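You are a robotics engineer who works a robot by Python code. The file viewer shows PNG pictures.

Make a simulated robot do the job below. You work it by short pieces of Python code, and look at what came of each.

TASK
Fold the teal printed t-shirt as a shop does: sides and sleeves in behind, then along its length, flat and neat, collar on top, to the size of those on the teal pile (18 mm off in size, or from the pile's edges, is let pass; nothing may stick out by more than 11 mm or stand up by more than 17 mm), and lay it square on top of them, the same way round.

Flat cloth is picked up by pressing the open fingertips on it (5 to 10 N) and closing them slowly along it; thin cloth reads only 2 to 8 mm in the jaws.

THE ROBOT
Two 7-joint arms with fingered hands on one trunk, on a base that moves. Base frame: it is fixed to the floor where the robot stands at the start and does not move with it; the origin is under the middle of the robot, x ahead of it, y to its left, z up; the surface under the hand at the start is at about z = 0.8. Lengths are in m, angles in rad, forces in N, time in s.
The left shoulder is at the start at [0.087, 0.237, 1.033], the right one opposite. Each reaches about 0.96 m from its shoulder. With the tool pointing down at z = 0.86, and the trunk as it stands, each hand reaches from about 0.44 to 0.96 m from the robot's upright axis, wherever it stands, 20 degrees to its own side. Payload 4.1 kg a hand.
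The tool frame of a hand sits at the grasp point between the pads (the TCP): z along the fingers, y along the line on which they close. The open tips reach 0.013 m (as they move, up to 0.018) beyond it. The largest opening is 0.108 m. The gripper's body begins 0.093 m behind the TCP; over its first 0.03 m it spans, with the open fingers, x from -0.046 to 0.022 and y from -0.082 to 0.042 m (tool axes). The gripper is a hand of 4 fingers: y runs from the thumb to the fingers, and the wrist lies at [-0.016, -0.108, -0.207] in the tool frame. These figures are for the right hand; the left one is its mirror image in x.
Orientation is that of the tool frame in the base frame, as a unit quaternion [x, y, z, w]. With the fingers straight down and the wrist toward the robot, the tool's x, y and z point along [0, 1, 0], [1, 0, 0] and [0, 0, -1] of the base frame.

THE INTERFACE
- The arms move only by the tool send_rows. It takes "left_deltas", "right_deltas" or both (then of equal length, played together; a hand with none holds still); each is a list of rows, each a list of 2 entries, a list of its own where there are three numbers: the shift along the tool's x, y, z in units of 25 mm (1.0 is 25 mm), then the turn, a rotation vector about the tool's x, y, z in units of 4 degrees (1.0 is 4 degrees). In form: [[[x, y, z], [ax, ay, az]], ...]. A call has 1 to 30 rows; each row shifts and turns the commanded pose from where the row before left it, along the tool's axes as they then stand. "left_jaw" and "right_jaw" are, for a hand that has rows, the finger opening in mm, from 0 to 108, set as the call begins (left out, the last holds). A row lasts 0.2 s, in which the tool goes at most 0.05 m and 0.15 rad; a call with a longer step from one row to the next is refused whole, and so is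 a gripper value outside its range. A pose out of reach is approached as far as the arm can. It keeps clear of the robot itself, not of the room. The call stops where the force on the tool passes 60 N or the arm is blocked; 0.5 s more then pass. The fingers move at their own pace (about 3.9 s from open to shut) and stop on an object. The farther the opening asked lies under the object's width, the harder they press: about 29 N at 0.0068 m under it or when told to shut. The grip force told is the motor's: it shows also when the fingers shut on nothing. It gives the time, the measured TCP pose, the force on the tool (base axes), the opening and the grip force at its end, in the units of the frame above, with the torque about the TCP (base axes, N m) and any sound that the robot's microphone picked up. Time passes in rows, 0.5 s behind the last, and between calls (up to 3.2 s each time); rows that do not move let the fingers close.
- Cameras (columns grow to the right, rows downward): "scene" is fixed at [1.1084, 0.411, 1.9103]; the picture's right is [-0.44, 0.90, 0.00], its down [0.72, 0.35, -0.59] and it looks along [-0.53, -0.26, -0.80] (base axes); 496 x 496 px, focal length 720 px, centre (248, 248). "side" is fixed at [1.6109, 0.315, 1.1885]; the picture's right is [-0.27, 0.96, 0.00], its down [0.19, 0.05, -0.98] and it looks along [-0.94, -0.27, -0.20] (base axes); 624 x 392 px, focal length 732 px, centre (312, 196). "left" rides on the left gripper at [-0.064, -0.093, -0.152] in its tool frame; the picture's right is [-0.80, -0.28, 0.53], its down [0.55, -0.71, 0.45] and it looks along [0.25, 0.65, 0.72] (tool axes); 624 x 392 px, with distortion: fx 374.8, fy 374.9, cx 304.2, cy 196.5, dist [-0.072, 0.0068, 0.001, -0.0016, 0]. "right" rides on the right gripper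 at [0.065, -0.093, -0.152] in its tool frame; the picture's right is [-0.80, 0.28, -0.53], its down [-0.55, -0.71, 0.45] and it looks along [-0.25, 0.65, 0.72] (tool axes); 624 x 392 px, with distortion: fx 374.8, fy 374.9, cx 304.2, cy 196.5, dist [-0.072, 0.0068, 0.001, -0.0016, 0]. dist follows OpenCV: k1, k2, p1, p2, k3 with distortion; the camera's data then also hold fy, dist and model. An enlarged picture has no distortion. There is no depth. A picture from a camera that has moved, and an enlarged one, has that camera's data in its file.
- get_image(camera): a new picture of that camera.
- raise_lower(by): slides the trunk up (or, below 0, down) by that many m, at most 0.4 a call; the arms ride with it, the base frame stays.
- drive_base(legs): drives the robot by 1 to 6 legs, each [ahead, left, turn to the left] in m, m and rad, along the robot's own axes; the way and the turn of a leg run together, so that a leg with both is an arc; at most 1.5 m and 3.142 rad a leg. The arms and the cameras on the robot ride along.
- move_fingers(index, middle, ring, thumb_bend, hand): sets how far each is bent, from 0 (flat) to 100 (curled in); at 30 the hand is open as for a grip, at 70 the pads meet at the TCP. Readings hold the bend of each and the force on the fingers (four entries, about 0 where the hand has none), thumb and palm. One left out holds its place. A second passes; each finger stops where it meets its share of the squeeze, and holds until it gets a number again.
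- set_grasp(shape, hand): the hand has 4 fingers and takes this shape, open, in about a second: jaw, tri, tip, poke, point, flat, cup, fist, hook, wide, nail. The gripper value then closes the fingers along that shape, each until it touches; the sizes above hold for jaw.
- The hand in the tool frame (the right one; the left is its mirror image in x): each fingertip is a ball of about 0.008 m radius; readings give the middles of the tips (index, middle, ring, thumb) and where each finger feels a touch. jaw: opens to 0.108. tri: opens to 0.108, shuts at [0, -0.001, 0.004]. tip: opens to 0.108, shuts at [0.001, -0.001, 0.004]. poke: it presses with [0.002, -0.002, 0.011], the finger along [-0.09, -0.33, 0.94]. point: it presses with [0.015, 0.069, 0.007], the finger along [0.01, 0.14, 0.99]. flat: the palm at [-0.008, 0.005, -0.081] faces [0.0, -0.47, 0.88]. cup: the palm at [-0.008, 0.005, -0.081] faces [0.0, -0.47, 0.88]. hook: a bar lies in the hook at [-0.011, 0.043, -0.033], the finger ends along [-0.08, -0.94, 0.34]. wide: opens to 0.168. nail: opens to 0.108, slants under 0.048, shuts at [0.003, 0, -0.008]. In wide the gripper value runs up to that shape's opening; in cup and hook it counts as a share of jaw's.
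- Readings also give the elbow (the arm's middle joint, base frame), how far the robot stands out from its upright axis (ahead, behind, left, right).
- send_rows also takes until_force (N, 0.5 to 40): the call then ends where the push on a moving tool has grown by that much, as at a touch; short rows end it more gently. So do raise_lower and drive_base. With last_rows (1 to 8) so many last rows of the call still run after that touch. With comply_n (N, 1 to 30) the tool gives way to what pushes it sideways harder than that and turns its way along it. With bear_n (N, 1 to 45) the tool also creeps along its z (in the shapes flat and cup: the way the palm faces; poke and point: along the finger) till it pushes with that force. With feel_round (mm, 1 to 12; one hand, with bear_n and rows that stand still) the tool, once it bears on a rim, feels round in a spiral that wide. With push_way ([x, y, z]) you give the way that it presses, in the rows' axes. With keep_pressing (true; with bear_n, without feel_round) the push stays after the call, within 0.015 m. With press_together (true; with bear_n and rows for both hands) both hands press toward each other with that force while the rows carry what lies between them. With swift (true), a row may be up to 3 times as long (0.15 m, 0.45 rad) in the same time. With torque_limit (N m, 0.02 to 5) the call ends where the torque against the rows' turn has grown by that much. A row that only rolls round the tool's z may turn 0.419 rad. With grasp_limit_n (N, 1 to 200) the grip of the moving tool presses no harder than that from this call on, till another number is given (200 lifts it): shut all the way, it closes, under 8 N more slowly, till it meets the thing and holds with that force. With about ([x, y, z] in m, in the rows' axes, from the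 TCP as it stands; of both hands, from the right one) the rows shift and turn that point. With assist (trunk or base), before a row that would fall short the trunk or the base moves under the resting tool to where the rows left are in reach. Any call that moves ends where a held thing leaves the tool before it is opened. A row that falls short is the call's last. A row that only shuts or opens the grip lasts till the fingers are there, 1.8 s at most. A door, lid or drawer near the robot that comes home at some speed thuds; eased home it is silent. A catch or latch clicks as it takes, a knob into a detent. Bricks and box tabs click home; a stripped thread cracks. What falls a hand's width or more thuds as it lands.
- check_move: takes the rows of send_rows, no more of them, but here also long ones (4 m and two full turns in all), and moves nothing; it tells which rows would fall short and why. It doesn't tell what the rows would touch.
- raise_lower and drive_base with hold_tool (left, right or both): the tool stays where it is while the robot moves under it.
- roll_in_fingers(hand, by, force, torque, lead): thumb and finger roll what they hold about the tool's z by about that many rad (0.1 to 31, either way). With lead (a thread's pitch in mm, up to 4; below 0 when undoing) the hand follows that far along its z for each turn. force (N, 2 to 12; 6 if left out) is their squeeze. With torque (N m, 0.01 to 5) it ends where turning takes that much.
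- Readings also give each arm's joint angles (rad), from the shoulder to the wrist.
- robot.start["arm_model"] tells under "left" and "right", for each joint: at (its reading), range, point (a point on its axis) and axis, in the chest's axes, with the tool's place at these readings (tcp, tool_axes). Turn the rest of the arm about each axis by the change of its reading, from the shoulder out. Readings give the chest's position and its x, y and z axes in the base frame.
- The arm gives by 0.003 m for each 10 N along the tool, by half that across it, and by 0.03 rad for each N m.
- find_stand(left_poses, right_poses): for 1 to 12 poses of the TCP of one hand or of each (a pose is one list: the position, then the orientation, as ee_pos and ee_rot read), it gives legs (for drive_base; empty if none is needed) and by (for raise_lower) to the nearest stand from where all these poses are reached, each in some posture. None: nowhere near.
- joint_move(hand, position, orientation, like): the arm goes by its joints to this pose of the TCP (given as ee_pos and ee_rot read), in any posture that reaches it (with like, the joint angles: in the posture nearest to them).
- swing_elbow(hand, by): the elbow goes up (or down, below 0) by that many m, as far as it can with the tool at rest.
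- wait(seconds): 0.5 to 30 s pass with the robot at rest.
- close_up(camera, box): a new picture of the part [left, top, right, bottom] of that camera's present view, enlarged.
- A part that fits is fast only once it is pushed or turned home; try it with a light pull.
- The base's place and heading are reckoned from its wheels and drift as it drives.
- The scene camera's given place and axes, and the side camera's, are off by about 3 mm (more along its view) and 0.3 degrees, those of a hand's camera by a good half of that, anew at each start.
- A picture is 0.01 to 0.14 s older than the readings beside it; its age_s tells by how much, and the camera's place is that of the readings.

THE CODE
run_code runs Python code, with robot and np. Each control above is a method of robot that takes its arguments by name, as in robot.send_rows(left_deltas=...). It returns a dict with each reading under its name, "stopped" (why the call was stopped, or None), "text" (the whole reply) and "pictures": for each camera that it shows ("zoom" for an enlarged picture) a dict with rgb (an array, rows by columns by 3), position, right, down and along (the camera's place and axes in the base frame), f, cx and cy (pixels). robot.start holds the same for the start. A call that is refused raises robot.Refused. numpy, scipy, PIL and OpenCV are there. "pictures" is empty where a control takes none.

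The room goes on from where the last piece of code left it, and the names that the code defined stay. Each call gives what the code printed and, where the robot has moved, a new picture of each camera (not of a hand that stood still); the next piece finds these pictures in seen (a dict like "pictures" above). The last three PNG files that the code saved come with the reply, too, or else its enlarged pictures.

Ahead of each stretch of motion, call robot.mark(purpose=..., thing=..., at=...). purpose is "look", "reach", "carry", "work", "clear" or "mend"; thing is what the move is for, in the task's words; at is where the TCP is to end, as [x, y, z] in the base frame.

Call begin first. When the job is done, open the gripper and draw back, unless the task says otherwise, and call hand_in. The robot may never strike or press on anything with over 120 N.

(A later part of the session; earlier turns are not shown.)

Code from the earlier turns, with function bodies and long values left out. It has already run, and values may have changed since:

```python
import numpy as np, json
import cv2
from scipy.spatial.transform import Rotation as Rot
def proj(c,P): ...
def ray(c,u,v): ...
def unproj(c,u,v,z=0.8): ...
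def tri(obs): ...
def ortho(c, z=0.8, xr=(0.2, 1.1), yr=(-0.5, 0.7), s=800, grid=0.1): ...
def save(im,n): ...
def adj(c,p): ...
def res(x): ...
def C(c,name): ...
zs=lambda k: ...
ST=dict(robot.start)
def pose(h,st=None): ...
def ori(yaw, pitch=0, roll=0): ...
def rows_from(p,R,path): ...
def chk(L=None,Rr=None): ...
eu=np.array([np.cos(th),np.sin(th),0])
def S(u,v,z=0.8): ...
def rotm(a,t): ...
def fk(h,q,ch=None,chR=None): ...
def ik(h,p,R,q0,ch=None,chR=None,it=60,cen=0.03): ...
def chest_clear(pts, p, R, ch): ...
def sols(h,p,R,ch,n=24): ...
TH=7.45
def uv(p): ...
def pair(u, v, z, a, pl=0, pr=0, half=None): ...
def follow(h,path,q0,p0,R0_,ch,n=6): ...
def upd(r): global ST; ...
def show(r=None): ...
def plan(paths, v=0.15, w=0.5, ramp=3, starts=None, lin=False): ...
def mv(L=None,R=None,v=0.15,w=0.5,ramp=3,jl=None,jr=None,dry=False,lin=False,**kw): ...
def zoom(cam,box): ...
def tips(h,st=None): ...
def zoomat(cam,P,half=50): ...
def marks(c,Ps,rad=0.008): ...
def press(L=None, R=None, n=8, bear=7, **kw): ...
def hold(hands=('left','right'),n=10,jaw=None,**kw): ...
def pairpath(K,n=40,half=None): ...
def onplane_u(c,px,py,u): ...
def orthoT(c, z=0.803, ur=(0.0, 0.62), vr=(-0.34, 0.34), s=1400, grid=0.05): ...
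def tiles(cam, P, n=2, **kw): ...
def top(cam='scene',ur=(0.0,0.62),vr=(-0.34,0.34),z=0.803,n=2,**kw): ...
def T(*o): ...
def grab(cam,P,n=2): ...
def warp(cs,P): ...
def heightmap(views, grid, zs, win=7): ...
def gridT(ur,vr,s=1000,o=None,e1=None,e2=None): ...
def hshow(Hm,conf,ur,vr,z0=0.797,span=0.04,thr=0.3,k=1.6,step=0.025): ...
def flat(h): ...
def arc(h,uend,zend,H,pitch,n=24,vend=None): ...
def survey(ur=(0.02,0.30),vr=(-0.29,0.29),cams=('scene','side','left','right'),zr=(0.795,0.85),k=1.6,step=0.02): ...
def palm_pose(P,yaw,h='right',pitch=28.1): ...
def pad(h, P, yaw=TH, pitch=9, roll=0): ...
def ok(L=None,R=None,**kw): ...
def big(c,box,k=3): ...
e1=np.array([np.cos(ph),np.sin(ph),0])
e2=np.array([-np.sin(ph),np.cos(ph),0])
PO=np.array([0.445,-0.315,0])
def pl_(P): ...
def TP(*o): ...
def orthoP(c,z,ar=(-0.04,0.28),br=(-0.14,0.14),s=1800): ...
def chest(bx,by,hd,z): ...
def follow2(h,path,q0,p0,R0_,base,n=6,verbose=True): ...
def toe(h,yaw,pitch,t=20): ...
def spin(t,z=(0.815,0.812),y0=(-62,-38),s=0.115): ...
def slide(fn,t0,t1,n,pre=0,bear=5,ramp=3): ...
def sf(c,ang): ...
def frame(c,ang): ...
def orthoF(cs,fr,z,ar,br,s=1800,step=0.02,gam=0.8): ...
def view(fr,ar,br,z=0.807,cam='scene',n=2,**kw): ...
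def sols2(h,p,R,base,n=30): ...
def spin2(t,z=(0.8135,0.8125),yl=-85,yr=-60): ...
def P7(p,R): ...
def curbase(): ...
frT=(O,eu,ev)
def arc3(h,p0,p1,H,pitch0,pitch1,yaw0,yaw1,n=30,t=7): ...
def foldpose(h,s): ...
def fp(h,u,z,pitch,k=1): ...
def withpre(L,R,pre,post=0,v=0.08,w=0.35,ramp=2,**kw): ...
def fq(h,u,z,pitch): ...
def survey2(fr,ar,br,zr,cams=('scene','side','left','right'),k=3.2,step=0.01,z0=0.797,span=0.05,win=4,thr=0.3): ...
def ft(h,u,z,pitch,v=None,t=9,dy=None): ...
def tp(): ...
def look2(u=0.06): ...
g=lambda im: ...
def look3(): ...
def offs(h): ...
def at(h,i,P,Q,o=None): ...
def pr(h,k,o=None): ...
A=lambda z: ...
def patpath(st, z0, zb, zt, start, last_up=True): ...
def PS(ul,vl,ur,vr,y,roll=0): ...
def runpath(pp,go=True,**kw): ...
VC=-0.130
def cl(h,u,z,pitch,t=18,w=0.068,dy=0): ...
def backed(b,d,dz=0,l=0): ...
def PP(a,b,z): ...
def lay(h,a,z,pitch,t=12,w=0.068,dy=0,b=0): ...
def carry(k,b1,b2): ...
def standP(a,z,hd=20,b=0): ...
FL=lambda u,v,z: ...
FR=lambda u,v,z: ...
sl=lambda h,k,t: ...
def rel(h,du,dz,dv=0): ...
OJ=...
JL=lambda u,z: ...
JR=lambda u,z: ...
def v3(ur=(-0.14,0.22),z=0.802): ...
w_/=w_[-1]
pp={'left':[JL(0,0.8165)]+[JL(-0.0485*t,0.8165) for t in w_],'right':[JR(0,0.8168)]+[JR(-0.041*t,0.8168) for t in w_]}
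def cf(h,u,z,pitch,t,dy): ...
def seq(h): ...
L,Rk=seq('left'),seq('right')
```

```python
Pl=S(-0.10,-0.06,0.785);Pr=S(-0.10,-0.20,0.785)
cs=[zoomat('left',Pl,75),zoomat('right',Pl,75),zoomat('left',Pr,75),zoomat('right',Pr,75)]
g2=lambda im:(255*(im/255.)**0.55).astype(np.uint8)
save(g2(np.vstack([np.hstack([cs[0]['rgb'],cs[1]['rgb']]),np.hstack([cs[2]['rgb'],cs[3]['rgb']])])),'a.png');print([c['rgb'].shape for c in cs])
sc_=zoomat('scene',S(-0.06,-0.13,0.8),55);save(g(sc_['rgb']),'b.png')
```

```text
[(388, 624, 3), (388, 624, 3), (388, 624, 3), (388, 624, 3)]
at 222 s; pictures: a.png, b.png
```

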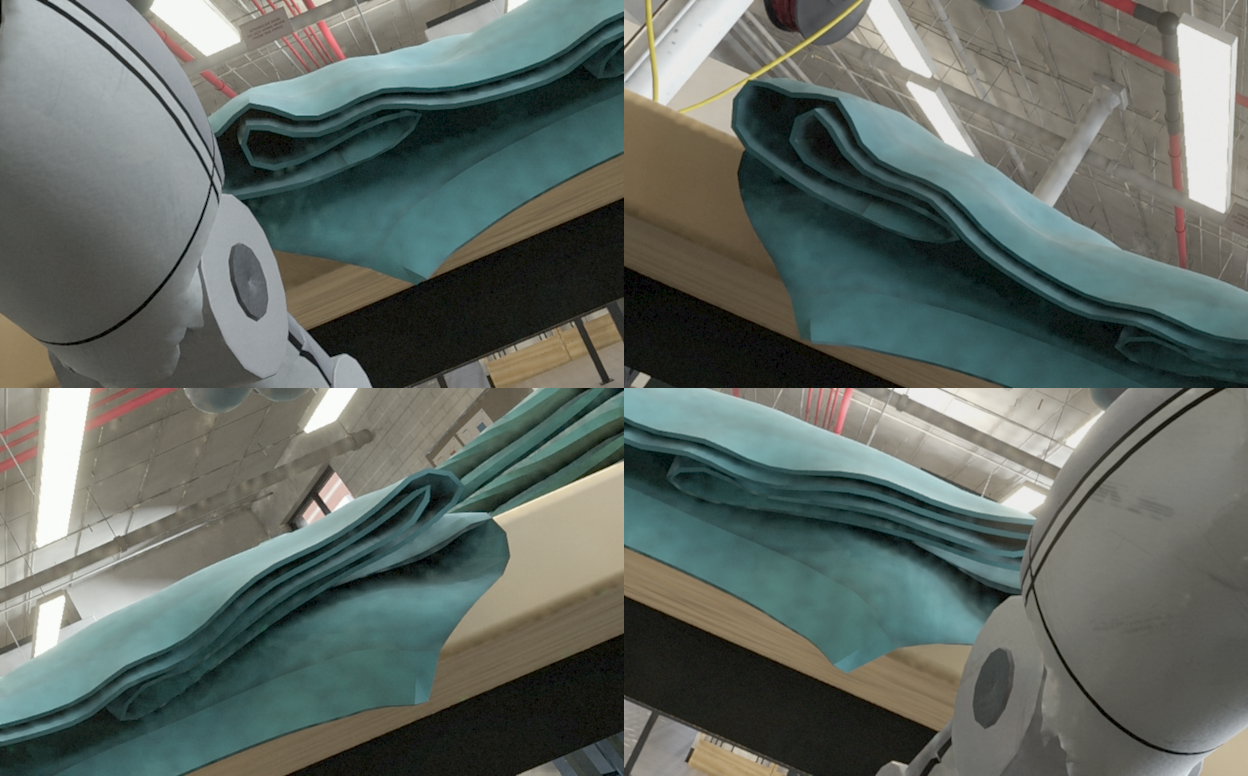

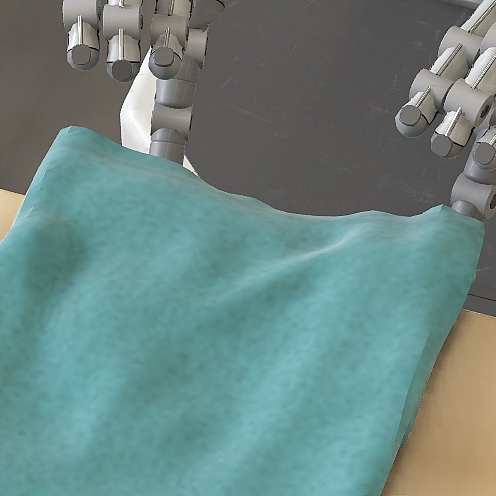

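```python
print('tipL',T((cs[0],425,281),(cs[1],811-624,345)))
print('tipR',T((cs[2],424,706-388),(cs[3],845-624,671-388)))
print('hem top L',T((cs[0],250,103),(cs[1],836-624,98)))
print('flap end L',T((cs[0],419,114),(cs[1],956-624,238)))
print('flap end R',T((cs[2],118,712-388),(cs[3],671-624,470-388)))
print('hem corner R',T((cs[2],425,470-388),(sc_,66,126)))
print('hem top L (scene)',T((cs[1],836-624,98),(sc_,443,204)))
# table edge / apron
for nm,c,pts in(('lower front edge',cs[2],[(450,666-388),(620,590-388)]),('apron top',cs[2],[(450,700-388),(620,635-388)]),('top edge',cs[2],[(500,517-388),(620,466-388)]),('apron bottom',cs[0],[(430,372),(620,305)])):
    for x,y in pts:
        d=ray(c,x,y);o=np.array(c['position']);out=[]
        for U in(-0.058,-0.03,0.0):
            t=(U-uv(o)[0])/(d@eu);out.append(round((o+t*d)[2],3))
        print(nm,out)
```

```text
tipL (array([-0.0919, -0.0753,  0.757 ]), [array([1.6, 3.6]), array([ 2.4, -3.4])])
tipR (array([-0.0969, -0.1893,  0.7594]), [array([-0.1, -0.3]), array([-0.1,  0.2])])
hem top L (array([-0.1069, -0.0553,  0.8063]), [array([0.8, 2. ]), array([ 1.3, -1.9])])
flap end L (array([-0.0924, -0.0896,  0.7912]), [array([1.1, 2.4]), array([ 1.5, -2.3])])
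flap end R (array([-0.0812, -0.1329,  0.7864]), [array([0.7, 1.3]), array([ 0.9, -1.5])])
hem corner R (array([-0.0907, -0.2267,  0.8104]), [array([ 1.8, -4.7]), array([1. , 2.3])])
hem top L (scene) (array([-0.1051, -0.0544,  0.8063]), [array([0.5, 0.3]), array([ 0.2, -0.2])])
lower front edge [np.float64(0.767), np.float64(0.768), np.float64(0.77)]
lower front edge [np.float64(0.768), np.float64(0.769), np.float64(0.771)]
apron top [np.float64(0.759), np.float64(0.76), np.float64(0.761)]
apron top [np.float64(0.758), np.float64(0.758), np.float64(0.759)]
top edge [np.float64(0.797), np.float64(0.802), np.float64(0.807)]
top edge [np.float64(0.797), np.float64(0.802), np.float64(0.807)]
apron bottom [np.float64(0.739), np.float64(0.737), np.float64(0.735)]
apron bottom [np.float64(0.736), np.float64(0.734), np.float64(0.732)]
at 222 s; pictures: none, as the robot has not moved
```

```python
VC=-0.132
CL=lambda u,z,p=80:[cl('left',u-0.002,z,p,t=15)];CR=lambda u,z,p=80:[cl('right',u,z,p,t=15)]
pr('left',CL(-0.076,0.790)[0]);pr('right',CR(-0.076,0.790)[0])
if ok(CL(-0.076,0.790),CR(-0.076,0.790),v=0.08):
    mv(CL(-0.076,0.790),CR(-0.076,0.790),v=0.08)
    hold(n=9,jaw=46);tp()
def look4():
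    Pl=pose('left')[0];Pr=pose('right')[0]
    cs=[zoomat('left',Pl,70),zoomat('right',Pl,70),zoomat('left',Pr,70),zoomat('right',Pr,70)]
    save(g2(np.vstack([np.hstack([cs[0]['rgb'],cs[1]['rgb']]),np.hstack([cs[2]['rgb'],cs[3]['rgb']])])),'a.png')
    save(g(zoomat('scene',(Pl+Pr)/2,55)['rgb']),'b.png');return cs
cs=look4()
```

```text
left [[-0.0671, -0.0731, 0.8502], [-0.0616, -0.0551, 0.8489], [-0.0605, -0.0376, 0.8499], [-0.0853, -0.0571, 0.7297]]
right [[-0.0629, -0.1912, 0.8505], [-0.0587, -0.209, 0.8495], [-0.0575, -0.227, 0.85], [-0.0831, -0.206, 0.7294]]
7 rows; every row is in reach
stopped: None t 223.9 chest [-0.3239, -0.0749, 1.1764]
left uvz [-0.0777 -0.0638  0.7896] xy [0.2665 0.0735] F [2.0, 1.6, -1.2] open 0.1034 grip 0.1 ff [0.0, 0.1, 0.0, 0.0, 0.1, 0.0] q [0.367, 0.508, -1.087, 1.318, -1.883, -1.129, 2.559]
right uvz [-0.0758 -0.2004  0.7902] xy [ 0.2861 -0.0617] F [-2.3, 0.4, -0.7] open 0.1049 grip 0.1 ff [0.0, 0.1, 0.0, 0.1, 0.0, 0.0] q [0.7, 0.555, -1.669, 1.297, -1.428, -1.525, 2.529]
left err mm [ 0.2  0.3 -0.4] deg 0.42
right err mm [ 0.2 -0.3  0.2] deg 0.23
stopped: None t 227.2 chest [-0.3247, -0.0749, 1.1764]
left uvz [-0.079  -0.0634  0.7908] xy [0.2652 0.0737] F [-0.6, 2.3, 3.4] open 0.023 grip 0.9 ff [0.0, 0.1, 0.1, 0.0, 0.1, 0.0] q [0.367, 0.506, -1.089, 1.312, -1.89, -1.14, 2.564]
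right uvz [-0.0759 -0.2005  0.7904] xy [ 0.286  -0.0619] F [-2.4, 0.5, -0.5] open 0.0456 grip 0.0 ff [0.0, 0.1, 0.0, 0.0, 0.1, 0.0] q [0.7, 0.555, -1.669, 1.297, -1.428, -1.524, 2.529]
left [[-0.075, -0.073, 0.808], [-0.069, -0.054, 0.808], [-0.068, -0.036, 0.807], [-0.079, -0.063, 0.772]] None
right [[-0.068, -0.19, 0.82], [-0.065, -0.209, 0.82], [-0.063, -0.227, 0.819], [-0.078, -0.203, 0.759]] None
at 227 s; pictures: scene, right, left, side, a.png, b.png
```

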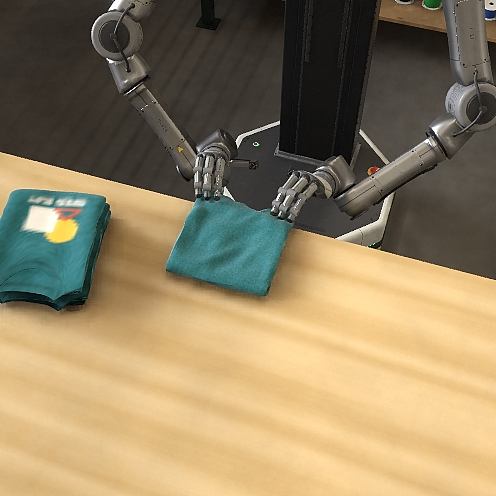

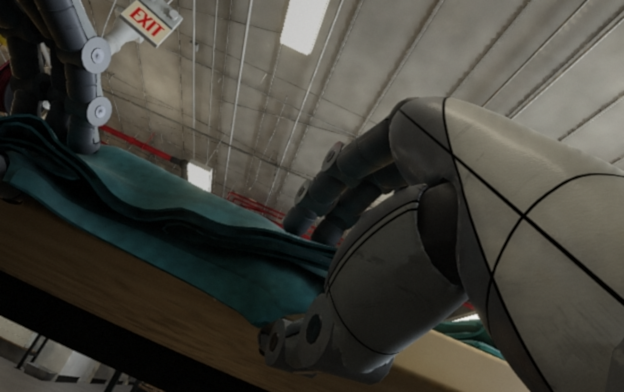

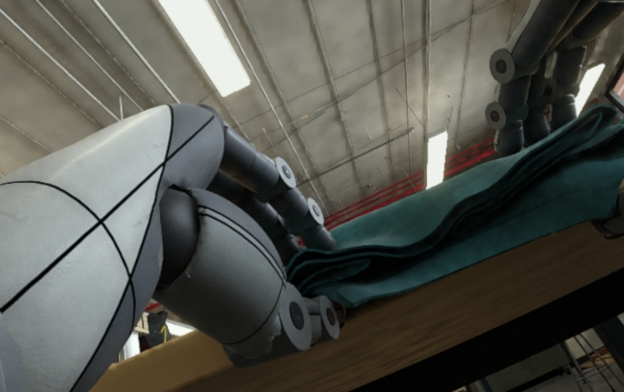

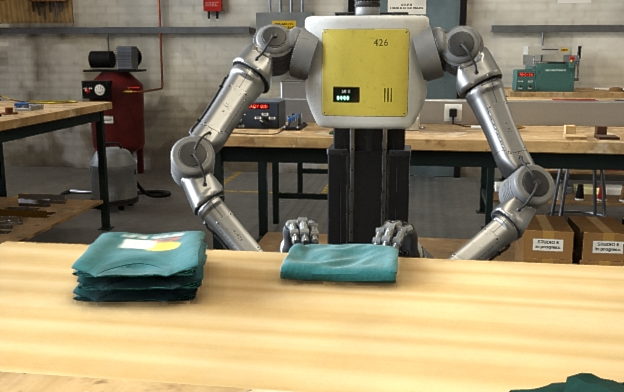

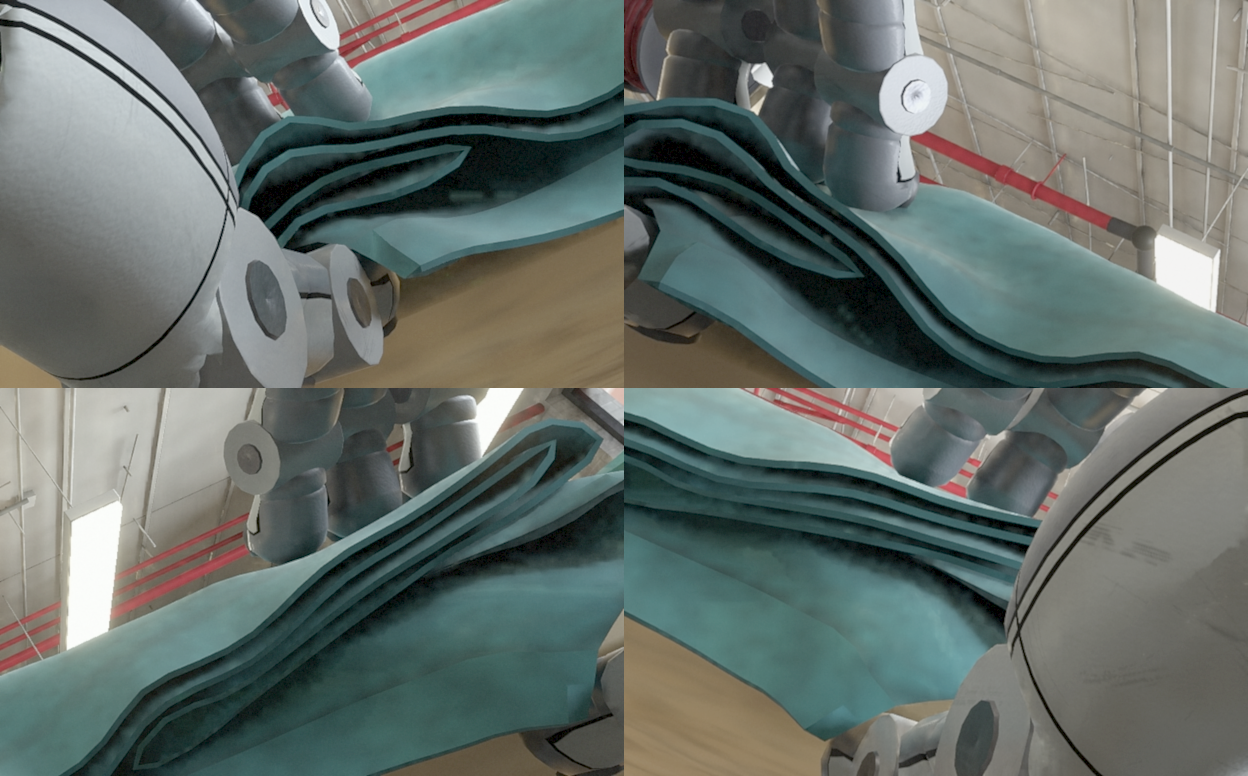

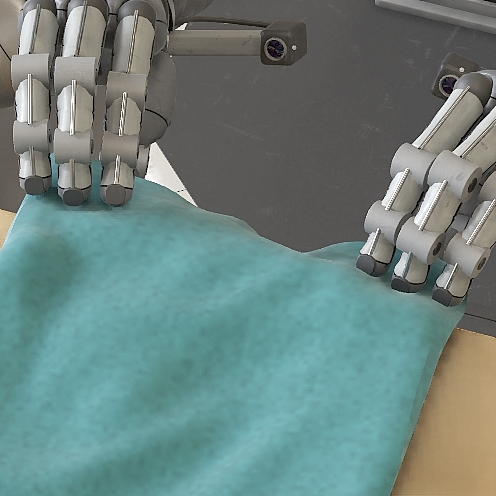

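```python
robot.mark(purpose='reach',thing='collar end of the teal t-shirt: clamp all layers',at=CR(-0.077,0.806)[0][0].round(3).tolist())
r=withpre(CL(-0.0775,0.806),CR(-0.0775,0.806),0,post=6,v=0.02,ramp=1,left_jaw=0,right_jaw=0);tp();cs=look4()
```

```text
stopped: None t 229.9 chest [-0.3249, -0.0751, 1.1765]
left uvz [-0.0786 -0.0643  0.8052] xy [0.2657 0.0729] F [0.1, -0.2, 0.9] open 0.007 grip 29.5 ff [0.0, 0.0, 0.0, 0.0, 0.1, 0.1] q [0.367, 0.522, -1.079, 1.363, -1.869, -1.114, 2.529]
right uvz [-0.0774 -0.2006  0.8083] xy [ 0.2846 -0.0621] F [-1.2, -0.8, 4.3] open 0.0 grip 28.9 ff [0.0, 0.0, 0.1, 0.0, 0.0, 0.1] q [0.71, 0.581, -1.656, 1.36, -1.424, -1.517, 2.489]
left err mm [ 0.9 -0.1 -0.8] 11 rows
right err mm [ 0.2 -0.5  2.3] 11 rows
left [[-0.074, -0.072, 0.816], [-0.07, -0.056, 0.815], [-0.073, -0.037, 0.811], [-0.08, -0.066, 0.8]] None
right [[-0.074, -0.19, 0.814], [-0.069, -0.205, 0.815], [-0.069, -0.227, 0.81], [-0.076, -0.199, 0.796]] None
at 231 s; pictures: scene, right, left, side, a.png, b.png
```

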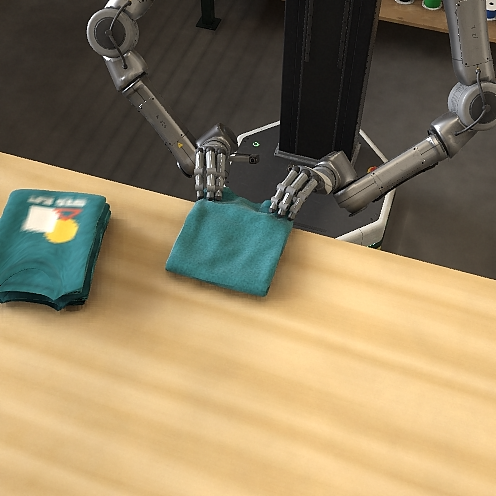

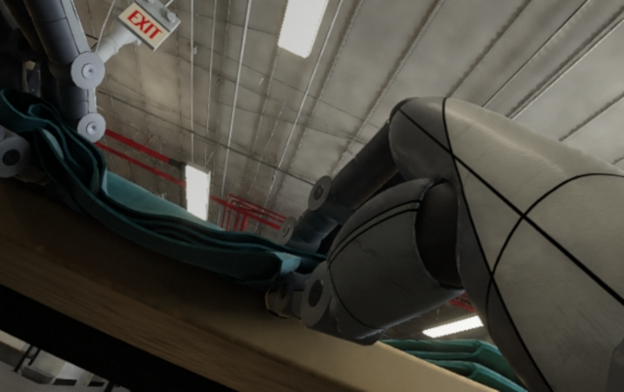

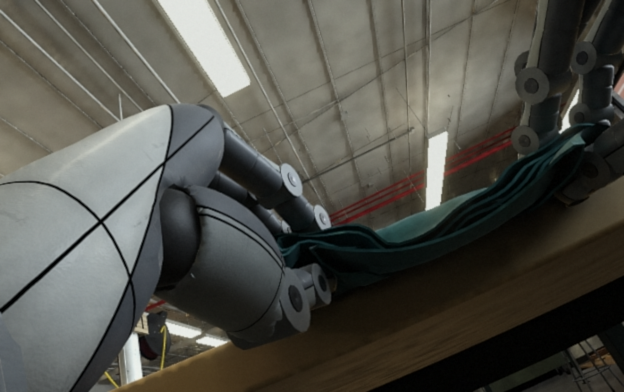

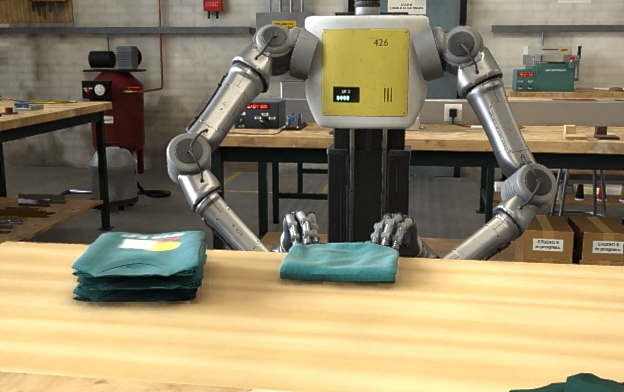

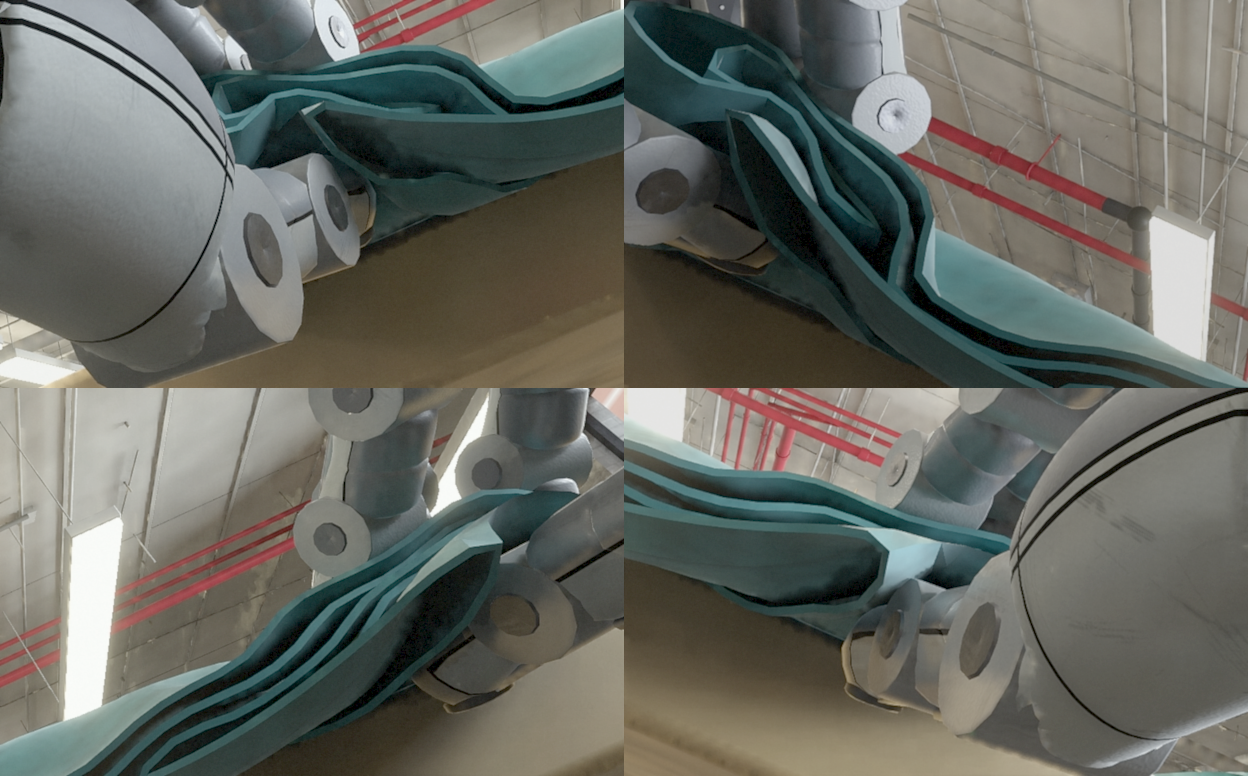

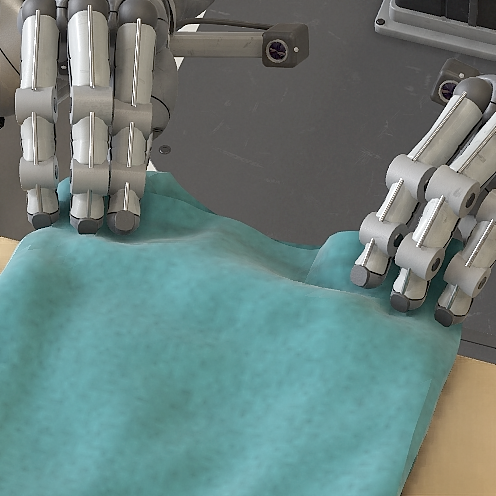

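```python
print('tipL',T((cs[0],303,111),(cs[1],727-624,112)))
print('tipR',T((cs[2],499,544-388),(cs[3],888-624,555-388)))
o_,m_=view(frT,(-0.14,0.15),(-0.26,0.0),z=0.808,cam='scene',s=3000);save(g(o_),'a.png')
for h in('left','right'): print(h,uv(pose(h)[0]))
# the pile again
o1,m_=view((PO,e1,e2),(-0.05,0.27),(-0.13,0.13),z=0.852,cam='scene',s=2500);save(g(o1),'b.png')
save(g(zoomat('side',PP(0.11,0,0.83),45)['rgb']),'c.png')
```

```text
tipL (array([-0.109 , -0.0715,  0.8058]), [array([2.6, 5.9]), array([ 3.3, -5.9])])
tipR (array([-0.1157, -0.1879,  0.795 ]), [array([3. , 4.9]), array([ 2.4, -5.5])])
left [-0.0786 -0.0643  0.8052]
right [-0.0774 -0.2006  0.8083]
at 231 s; pictures: a.png, b.png, c.png
```

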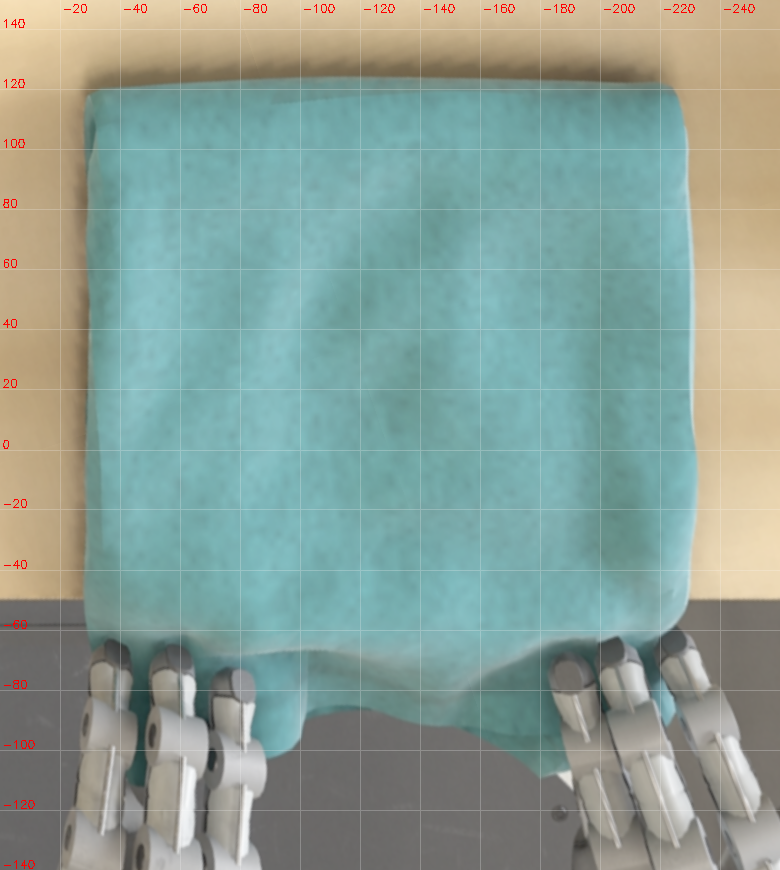

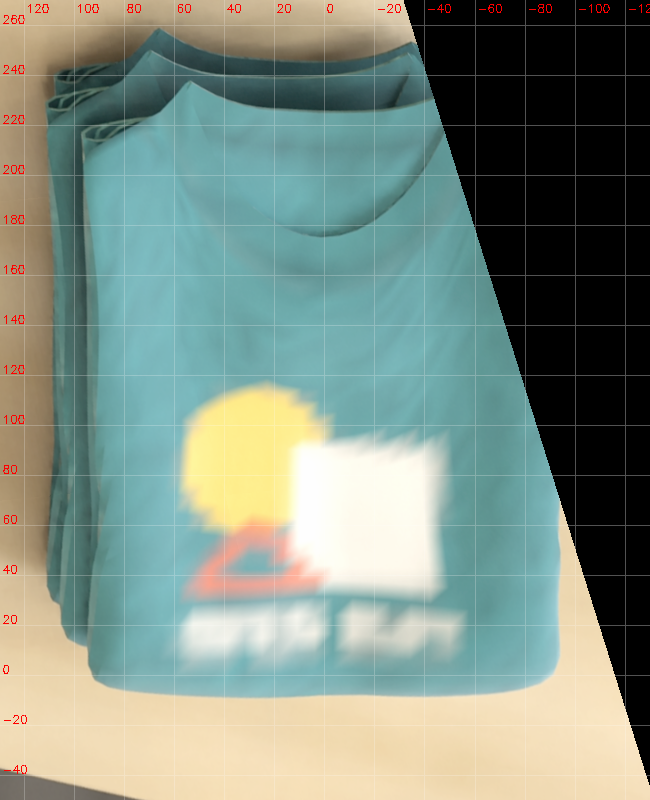

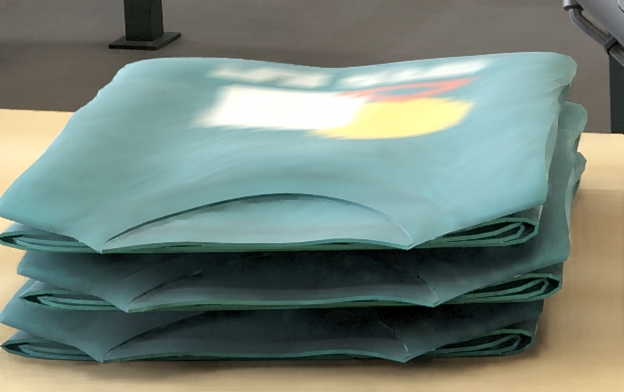

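```python
bx,by,bh=ST['robot x, y, heading'];UB=uv(np.array([bx,by,0]));print(UB,np.degrees(bh))
VC=-0.1325
def K2(keys): return [cl('left',*k,t=15) for k in keys],[cl('right',*k,t=15) for k in keys]
lift=[(-0.072,0.846,60),(-0.052,0.895,38),(-0.015,0.95,18),(0.015,1.0,6),(0.01,1.05,0)]
for stand in(-0.48,-0.50):
    rad=lambda a:UB[0]+a-stand
    keys=lift+[(rad(0.02),1.10,-14),(rad(0.02),1.058,-14),(rad(0.11),0.99,-28),(rad(0.17),0.93,-42),(rad(0.192),0.88,-52),(rad(0.25),0.905,-30)]
    print(stand,round(rad(0.02),3));ok(*K2(keys),v=0.15)
```

```text
[-0.6834 -0.1331  0.    ] 7.333859777674538
-0.48 -0.183
39 rows; every row is in reach
-0.5 -0.163
38 rows; every row is in reach
at 231 s; pictures: scene, side
```

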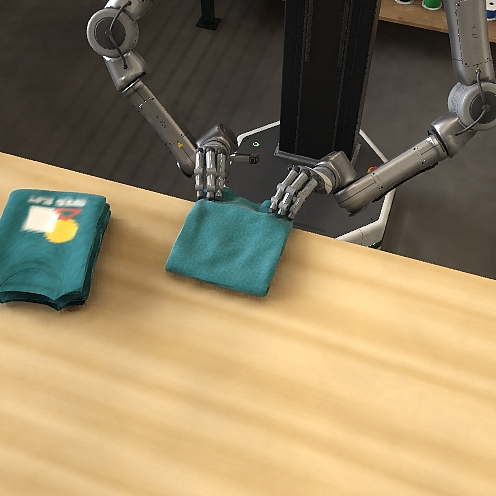

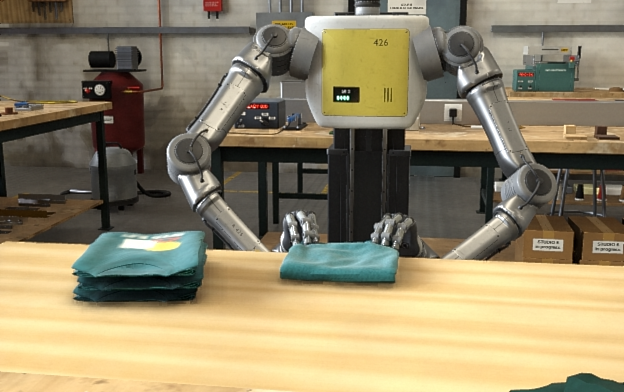

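```python
L,Rk=K2(lift)
robot.mark(purpose='carry',thing='folded teal t-shirt, to the teal pile',at=Rk[-1][0].round(3).tolist())
if ok(L,Rk,v=0.10,w=0.45):
    mv(L,Rk,v=0.10,w=0.45);tp()
    M=S(0.01,VC,0.95)
    save(g(np.hstack([zoomat('side',M,90)['rgb'],cv2.resize(zoomat('scene',M,90)['rgb'],(392,392))[:zoomat('side',M,90)['rgb'].shape[0]]])),'a.png')
```

```text
21 rows; every row is in reach
stopped: None t 235.7 chest [-0.3222, -0.0748, 1.1766]
left uvz [ 0.0118 -0.0645  1.0493] xy [0.3554 0.0844] F [1.2, -1.3, -1.0] open 0.0 grip 29.1 ff [0.0, 0.0, 0.0, 0.0, 0.0, 0.0] q [1.08, 0.658, -0.71, 1.915, 0.82, -1.578, 1.244]
right uvz [ 0.0119 -0.2004  1.0477] xy [ 0.3731 -0.0504] F [-0.6, 1.0, -2.0] open 0.0 grip 29.1 ff [0.0, 0.0, 0.0, 0.0, 0.1, 0.0] q [1.503, 0.946, -1.36, 1.95, 1.038, -1.103, 1.571]
left err mm [ 1.8  0.3 -0.7] deg 0.41
right err mm [ 1.9  0.3 -2.3] deg 0.46
left [[0.021, -0.076, 1.047], [0.019, -0.057, 1.042], [0.016, -0.037, 1.044], [0.007, -0.067, 1.048]] None
right [[0.014, -0.189, 1.045], [0.019, -0.207, 1.04], [0.008, -0.227, 1.043], [-0.003, -0.199, 1.043]] None
at 237 s; pictures: scene, right, left, side, a.png
```

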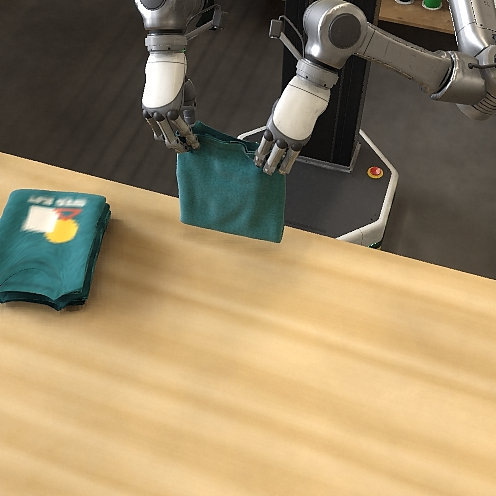

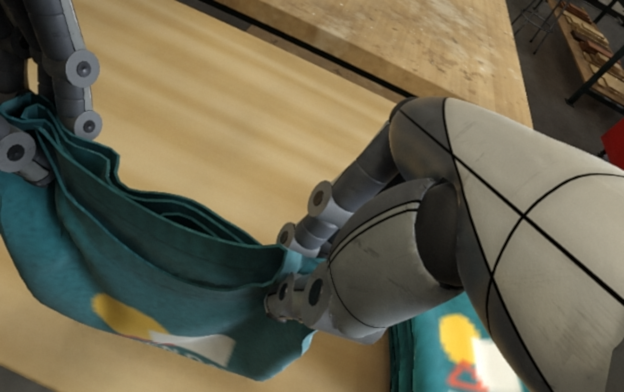

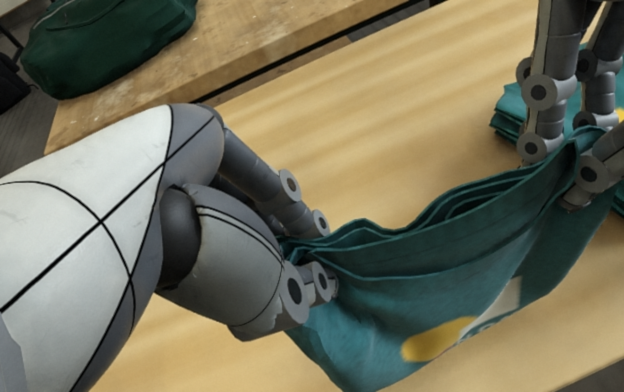

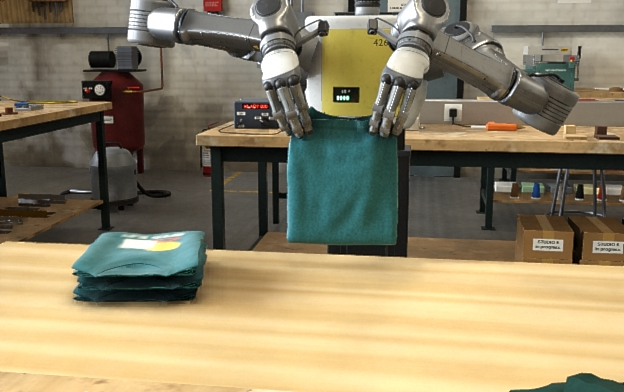

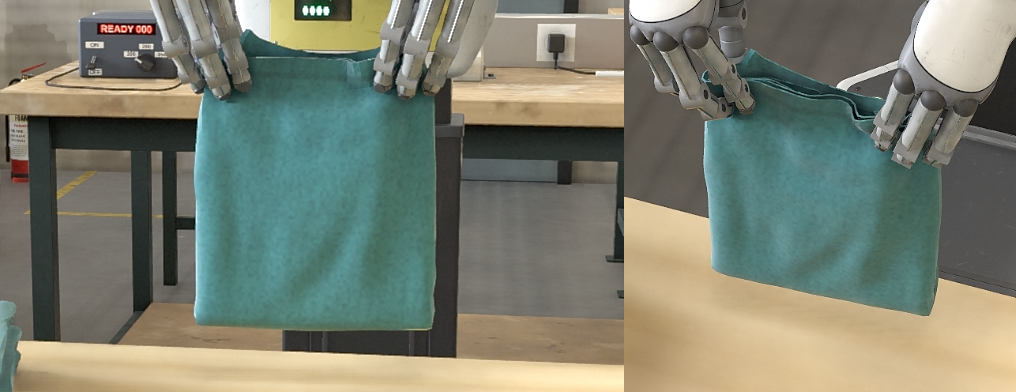

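```python
W=0.0695
keys=[(-0.06,1.095,-4),(UB[0]+0.51,1.11,-12)]
L=[cl('left',*k,t=15,w=W) for k in keys];Rk=[cl('right',*k,t=15,w=W) for k in keys]
robot.mark(purpose='carry',thing='folded teal t-shirt, to the teal pile',at=PP(0.02,-0.075,1.11).round(3).tolist())
if ok(L,Rk,v=0.13):
    mv(L,Rk,v=0.13,ramp=4)
ims=[robot.get_image(camera=c)['pictures'][c] for c in ['left','right']]
save(g2(np.vstack([i['rgb'] for i in ims])),'a.png')
```

```text
11 rows; every row is in reach
stopped: None t 239.4 chest [-0.3233, -0.0748, 1.1766]
left uvz [-0.1726 -0.0634  1.1107] xy [0.1724 0.0616] F [3.4, -2.3, -1.5] open 0.0 grip 29.1 ff [0.0, 0.1, 0.1, 0.0, 0.1, 0.0] q [1.283, 0.918, -0.742, 2.381, 1.367, -1.733, 1.742]
right uvz [-0.1734 -0.2023  1.1104] xy [ 0.1896 -0.0763] F [1.4, 0.5, 0.3] open 0.0 grip 28.9 ff [0.0, 0.0, 0.0, 0.0, 0.0, 0.0] q [1.679, 1.131, -1.251, 2.4, 1.428, -1.309, 1.817]
left err mm [ 0.9 -0.2  0.7] deg 0.42
right err mm [ 0.1 -0.3  0.4] deg 0.56
at 240 s; pictures: scene, right, left, side, a.png
```

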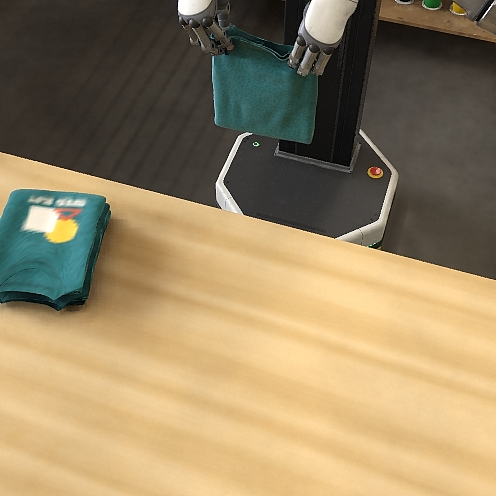

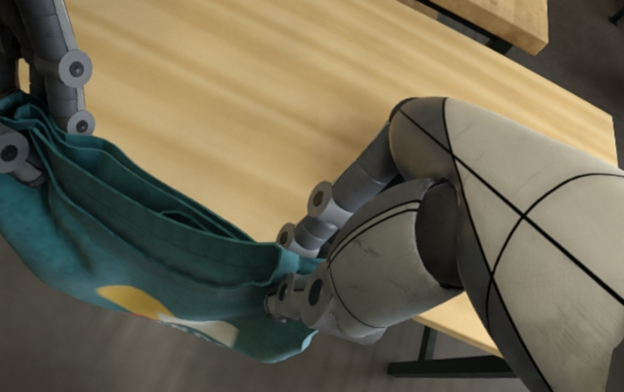

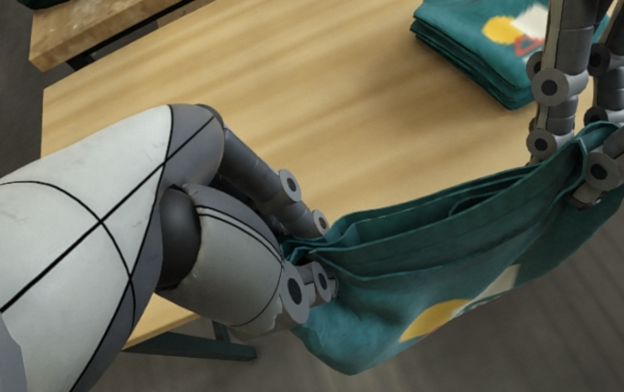

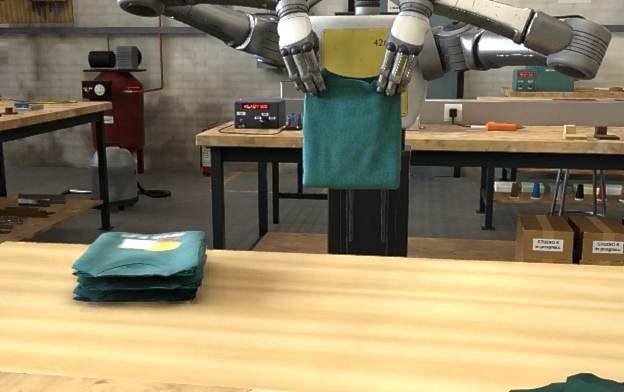

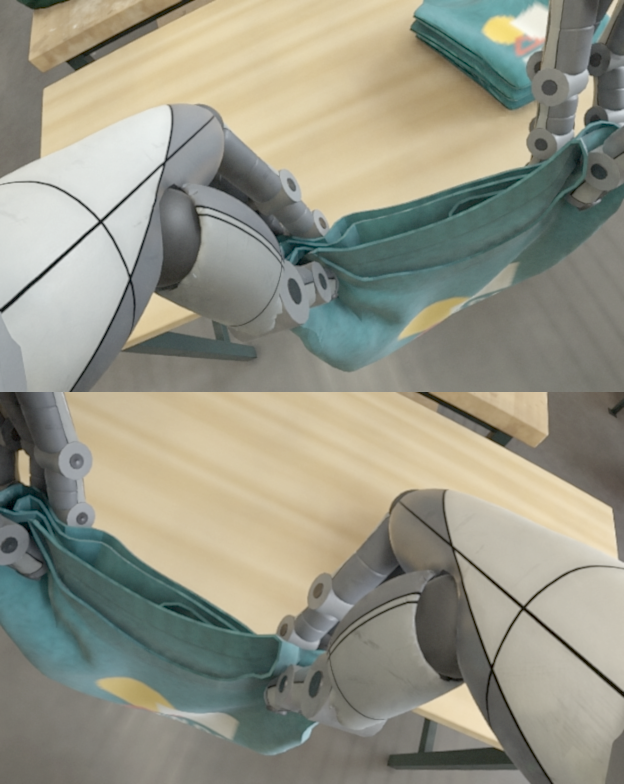

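```python
def onz(c,x,y,z):
    d=ray(c,x,y);o=np.array(c['position']);return o+d*(z-o[2])/d[2]
cR=C(ims[1],'right');cL=C(ims[0],'left')
print('right leg foot',uv(onz(cR,391,371,0.0)),'left leg foot',uv(onz(cL,254,354,0.0)))
print('table far right corner',uv(onz(cR,612,117,0.797)))
cS=C(robot.get_image(camera='scene')['pictures']['scene'],'scene')
B=np.array([*ST['robot x, y, heading'][:2],0]);hd=ST['robot x, y, heading'][2];Rb=Rot.from_euler('z',hd)
for z in(0.2,0.3):
    print(z,[np.round(Rb.inv().apply(onz(cS,x,y,z)-B)[:2],3).tolist() for x,y in[(216,185),(240,212),(383,222),(397,174),(361,130),(240,135),(340,240)]])
print(ST['stands out'])
tgt=PP(-0.49,-0.005,0);print('stand uv',uv(tgt))
for c in[(0.3,-0.15),(0.15,-0.3),(0.3,0.15)]: print(c,uv(tgt+Rot.from_euler('z',20,degrees=True).apply([*c,0])))
```

```text
right leg foot [-0.004  -0.7804  0.    ] left leg foot [-0.0066  0.3669  0.    ]
table far right corner [ 0.6062 -0.8418  0.797 ]
0.2 [[0.077, -0.277], [0.157, -0.169], [0.056, 0.256], [-0.151, 0.257], [-0.31, 0.102], [-0.158, -0.277], [0.165, 0.149]]
0.3 [[0.159, -0.243], [0.235, -0.142], [0.14, 0.258], [-0.056, 0.259], [-0.205, 0.113], [-0.062, -0.243], [0.242, 0.157]]
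[0.58, 0.29, 0.53, 0.54]
stand uv [-0.4283 -0.5835  0.    ]
(0.3, -0.15) [-0.1029 -0.6647  0.    ]
(0.15, -0.3) [-0.2167 -0.8437  0.    ]
(0.3, 0.15) [-0.1681 -0.3719  0.    ]
at 240 s; pictures: none, as the robot has not moved
```

```python
th=np.radians(20)-hd;d=Rb.inv().apply(tgt-B)[:2]
Vm=np.array([[np.sin(th),-(1-np.cos(th))],[1-np.cos(th),np.sin(th)]])/th
leg=np.linalg.solve(Vm,d);print(d,leg,th)
robot.mark(purpose='carry',thing='folded teal t-shirt, to the teal pile',at=PP(0.02,-0.075,1.11).round(3).tolist())
r=upd(robot.drive_base(legs=[[float(leg[0]),float(leg[1]),float(th)]]));show(r)
print(ST['robot x, y, heading'],tgt,[pl_(pose(h)[0]) for h in('left','right')])
```

```text
[ 0.256  -0.4499] [ 0.2053 -0.4763] 0.2210658503988659
stopped: None t 243.7 chest [-0.0118, -0.4908, 1.1766]
left uvz [ 0.0547 -0.4084  1.1106] xy [ 0.4425 -0.2511] F [3.3, -1.2, -2.0] open 0.0 grip 28.9 ff [0.0, 0.0, 0.0, 0.0, 0.0, 0.1] q [1.285, 0.918, -0.742, 2.381, 1.368, -1.735, 1.742]
right uvz [ 0.084  -0.5436  1.11  ] xy [ 0.4891 -0.3813] F [1.3, 1.0, -1.3] open 0.0 grip 29.6 ff [0.0, 0.1, 0.0, 0.1, 0.0, 0.1] q [1.679, 1.131, -1.251, 2.4, 1.428, -1.311, 1.819]
[-0.0164, -0.4918, 0.349] [-0.0137 -0.4873  0.    ] [array([0.0195, 0.0609, 1.1106]), array([ 0.0188, -0.0774,  1.11  ])]
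at 244 s; pictures: scene, right, left, side
```

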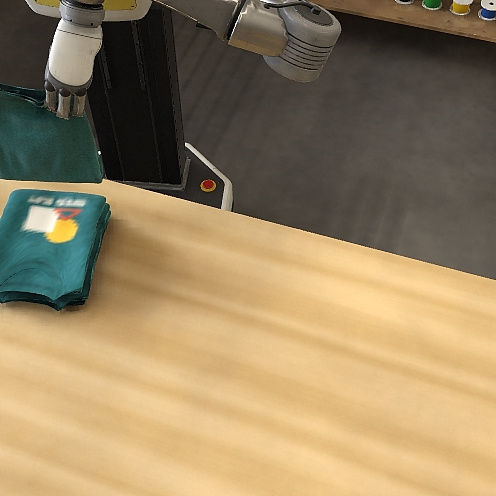

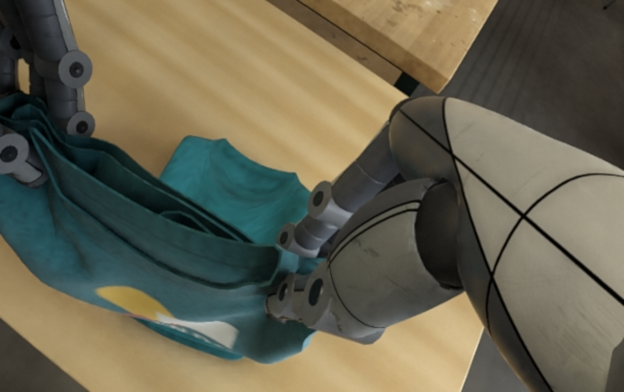

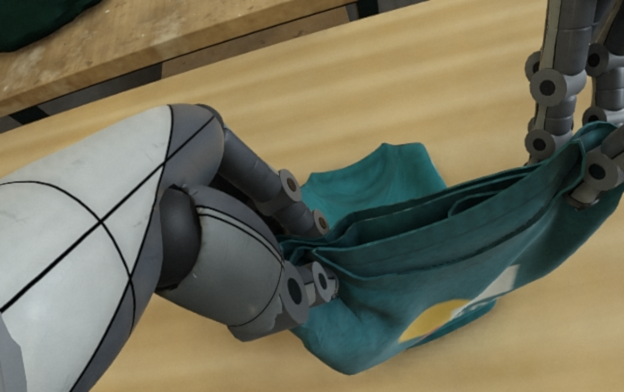

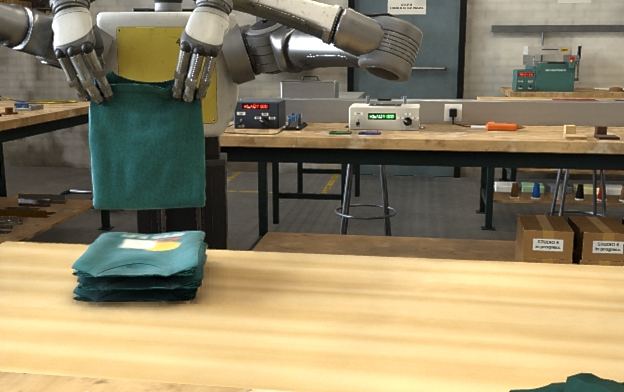

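```python
Pc=PP(0.2,0,0.85)
cs=[zoomat('left',Pc,65),zoomat('right',Pc,65)]
save(g(np.hstack([c['rgb'] for c in cs])),'a.png')
cF=[zoomat('side',PP(0.02,0,0.88),55),zoomat('scene',PP(0.03,0.05,0.89),60)]
save(g(np.hstack([cF[0]['rgb'],cv2.resize(cF[1]['rgb'],(cF[0]['rgb'].shape[0],)*2)])),'b.png');print(cF[0]['rgb'].shape,cF[1]['rgb'].shape)
m=[marks(zoomat('side',tips('left')[1],25),tips('left')),marks(zoomat('side',tips('right')[1],25),tips('right'))]
m2=marks(zoomat('scene',tips('left')[1],30),tips('left'))
save(np.hstack(m+[cv2.resize(m2,(m[0].shape[0],)*2)]),'c.png')
```

```text
(392, 624, 3) (496, 496, 3)
at 244 s; pictures: a.png, b.png, c.png
```

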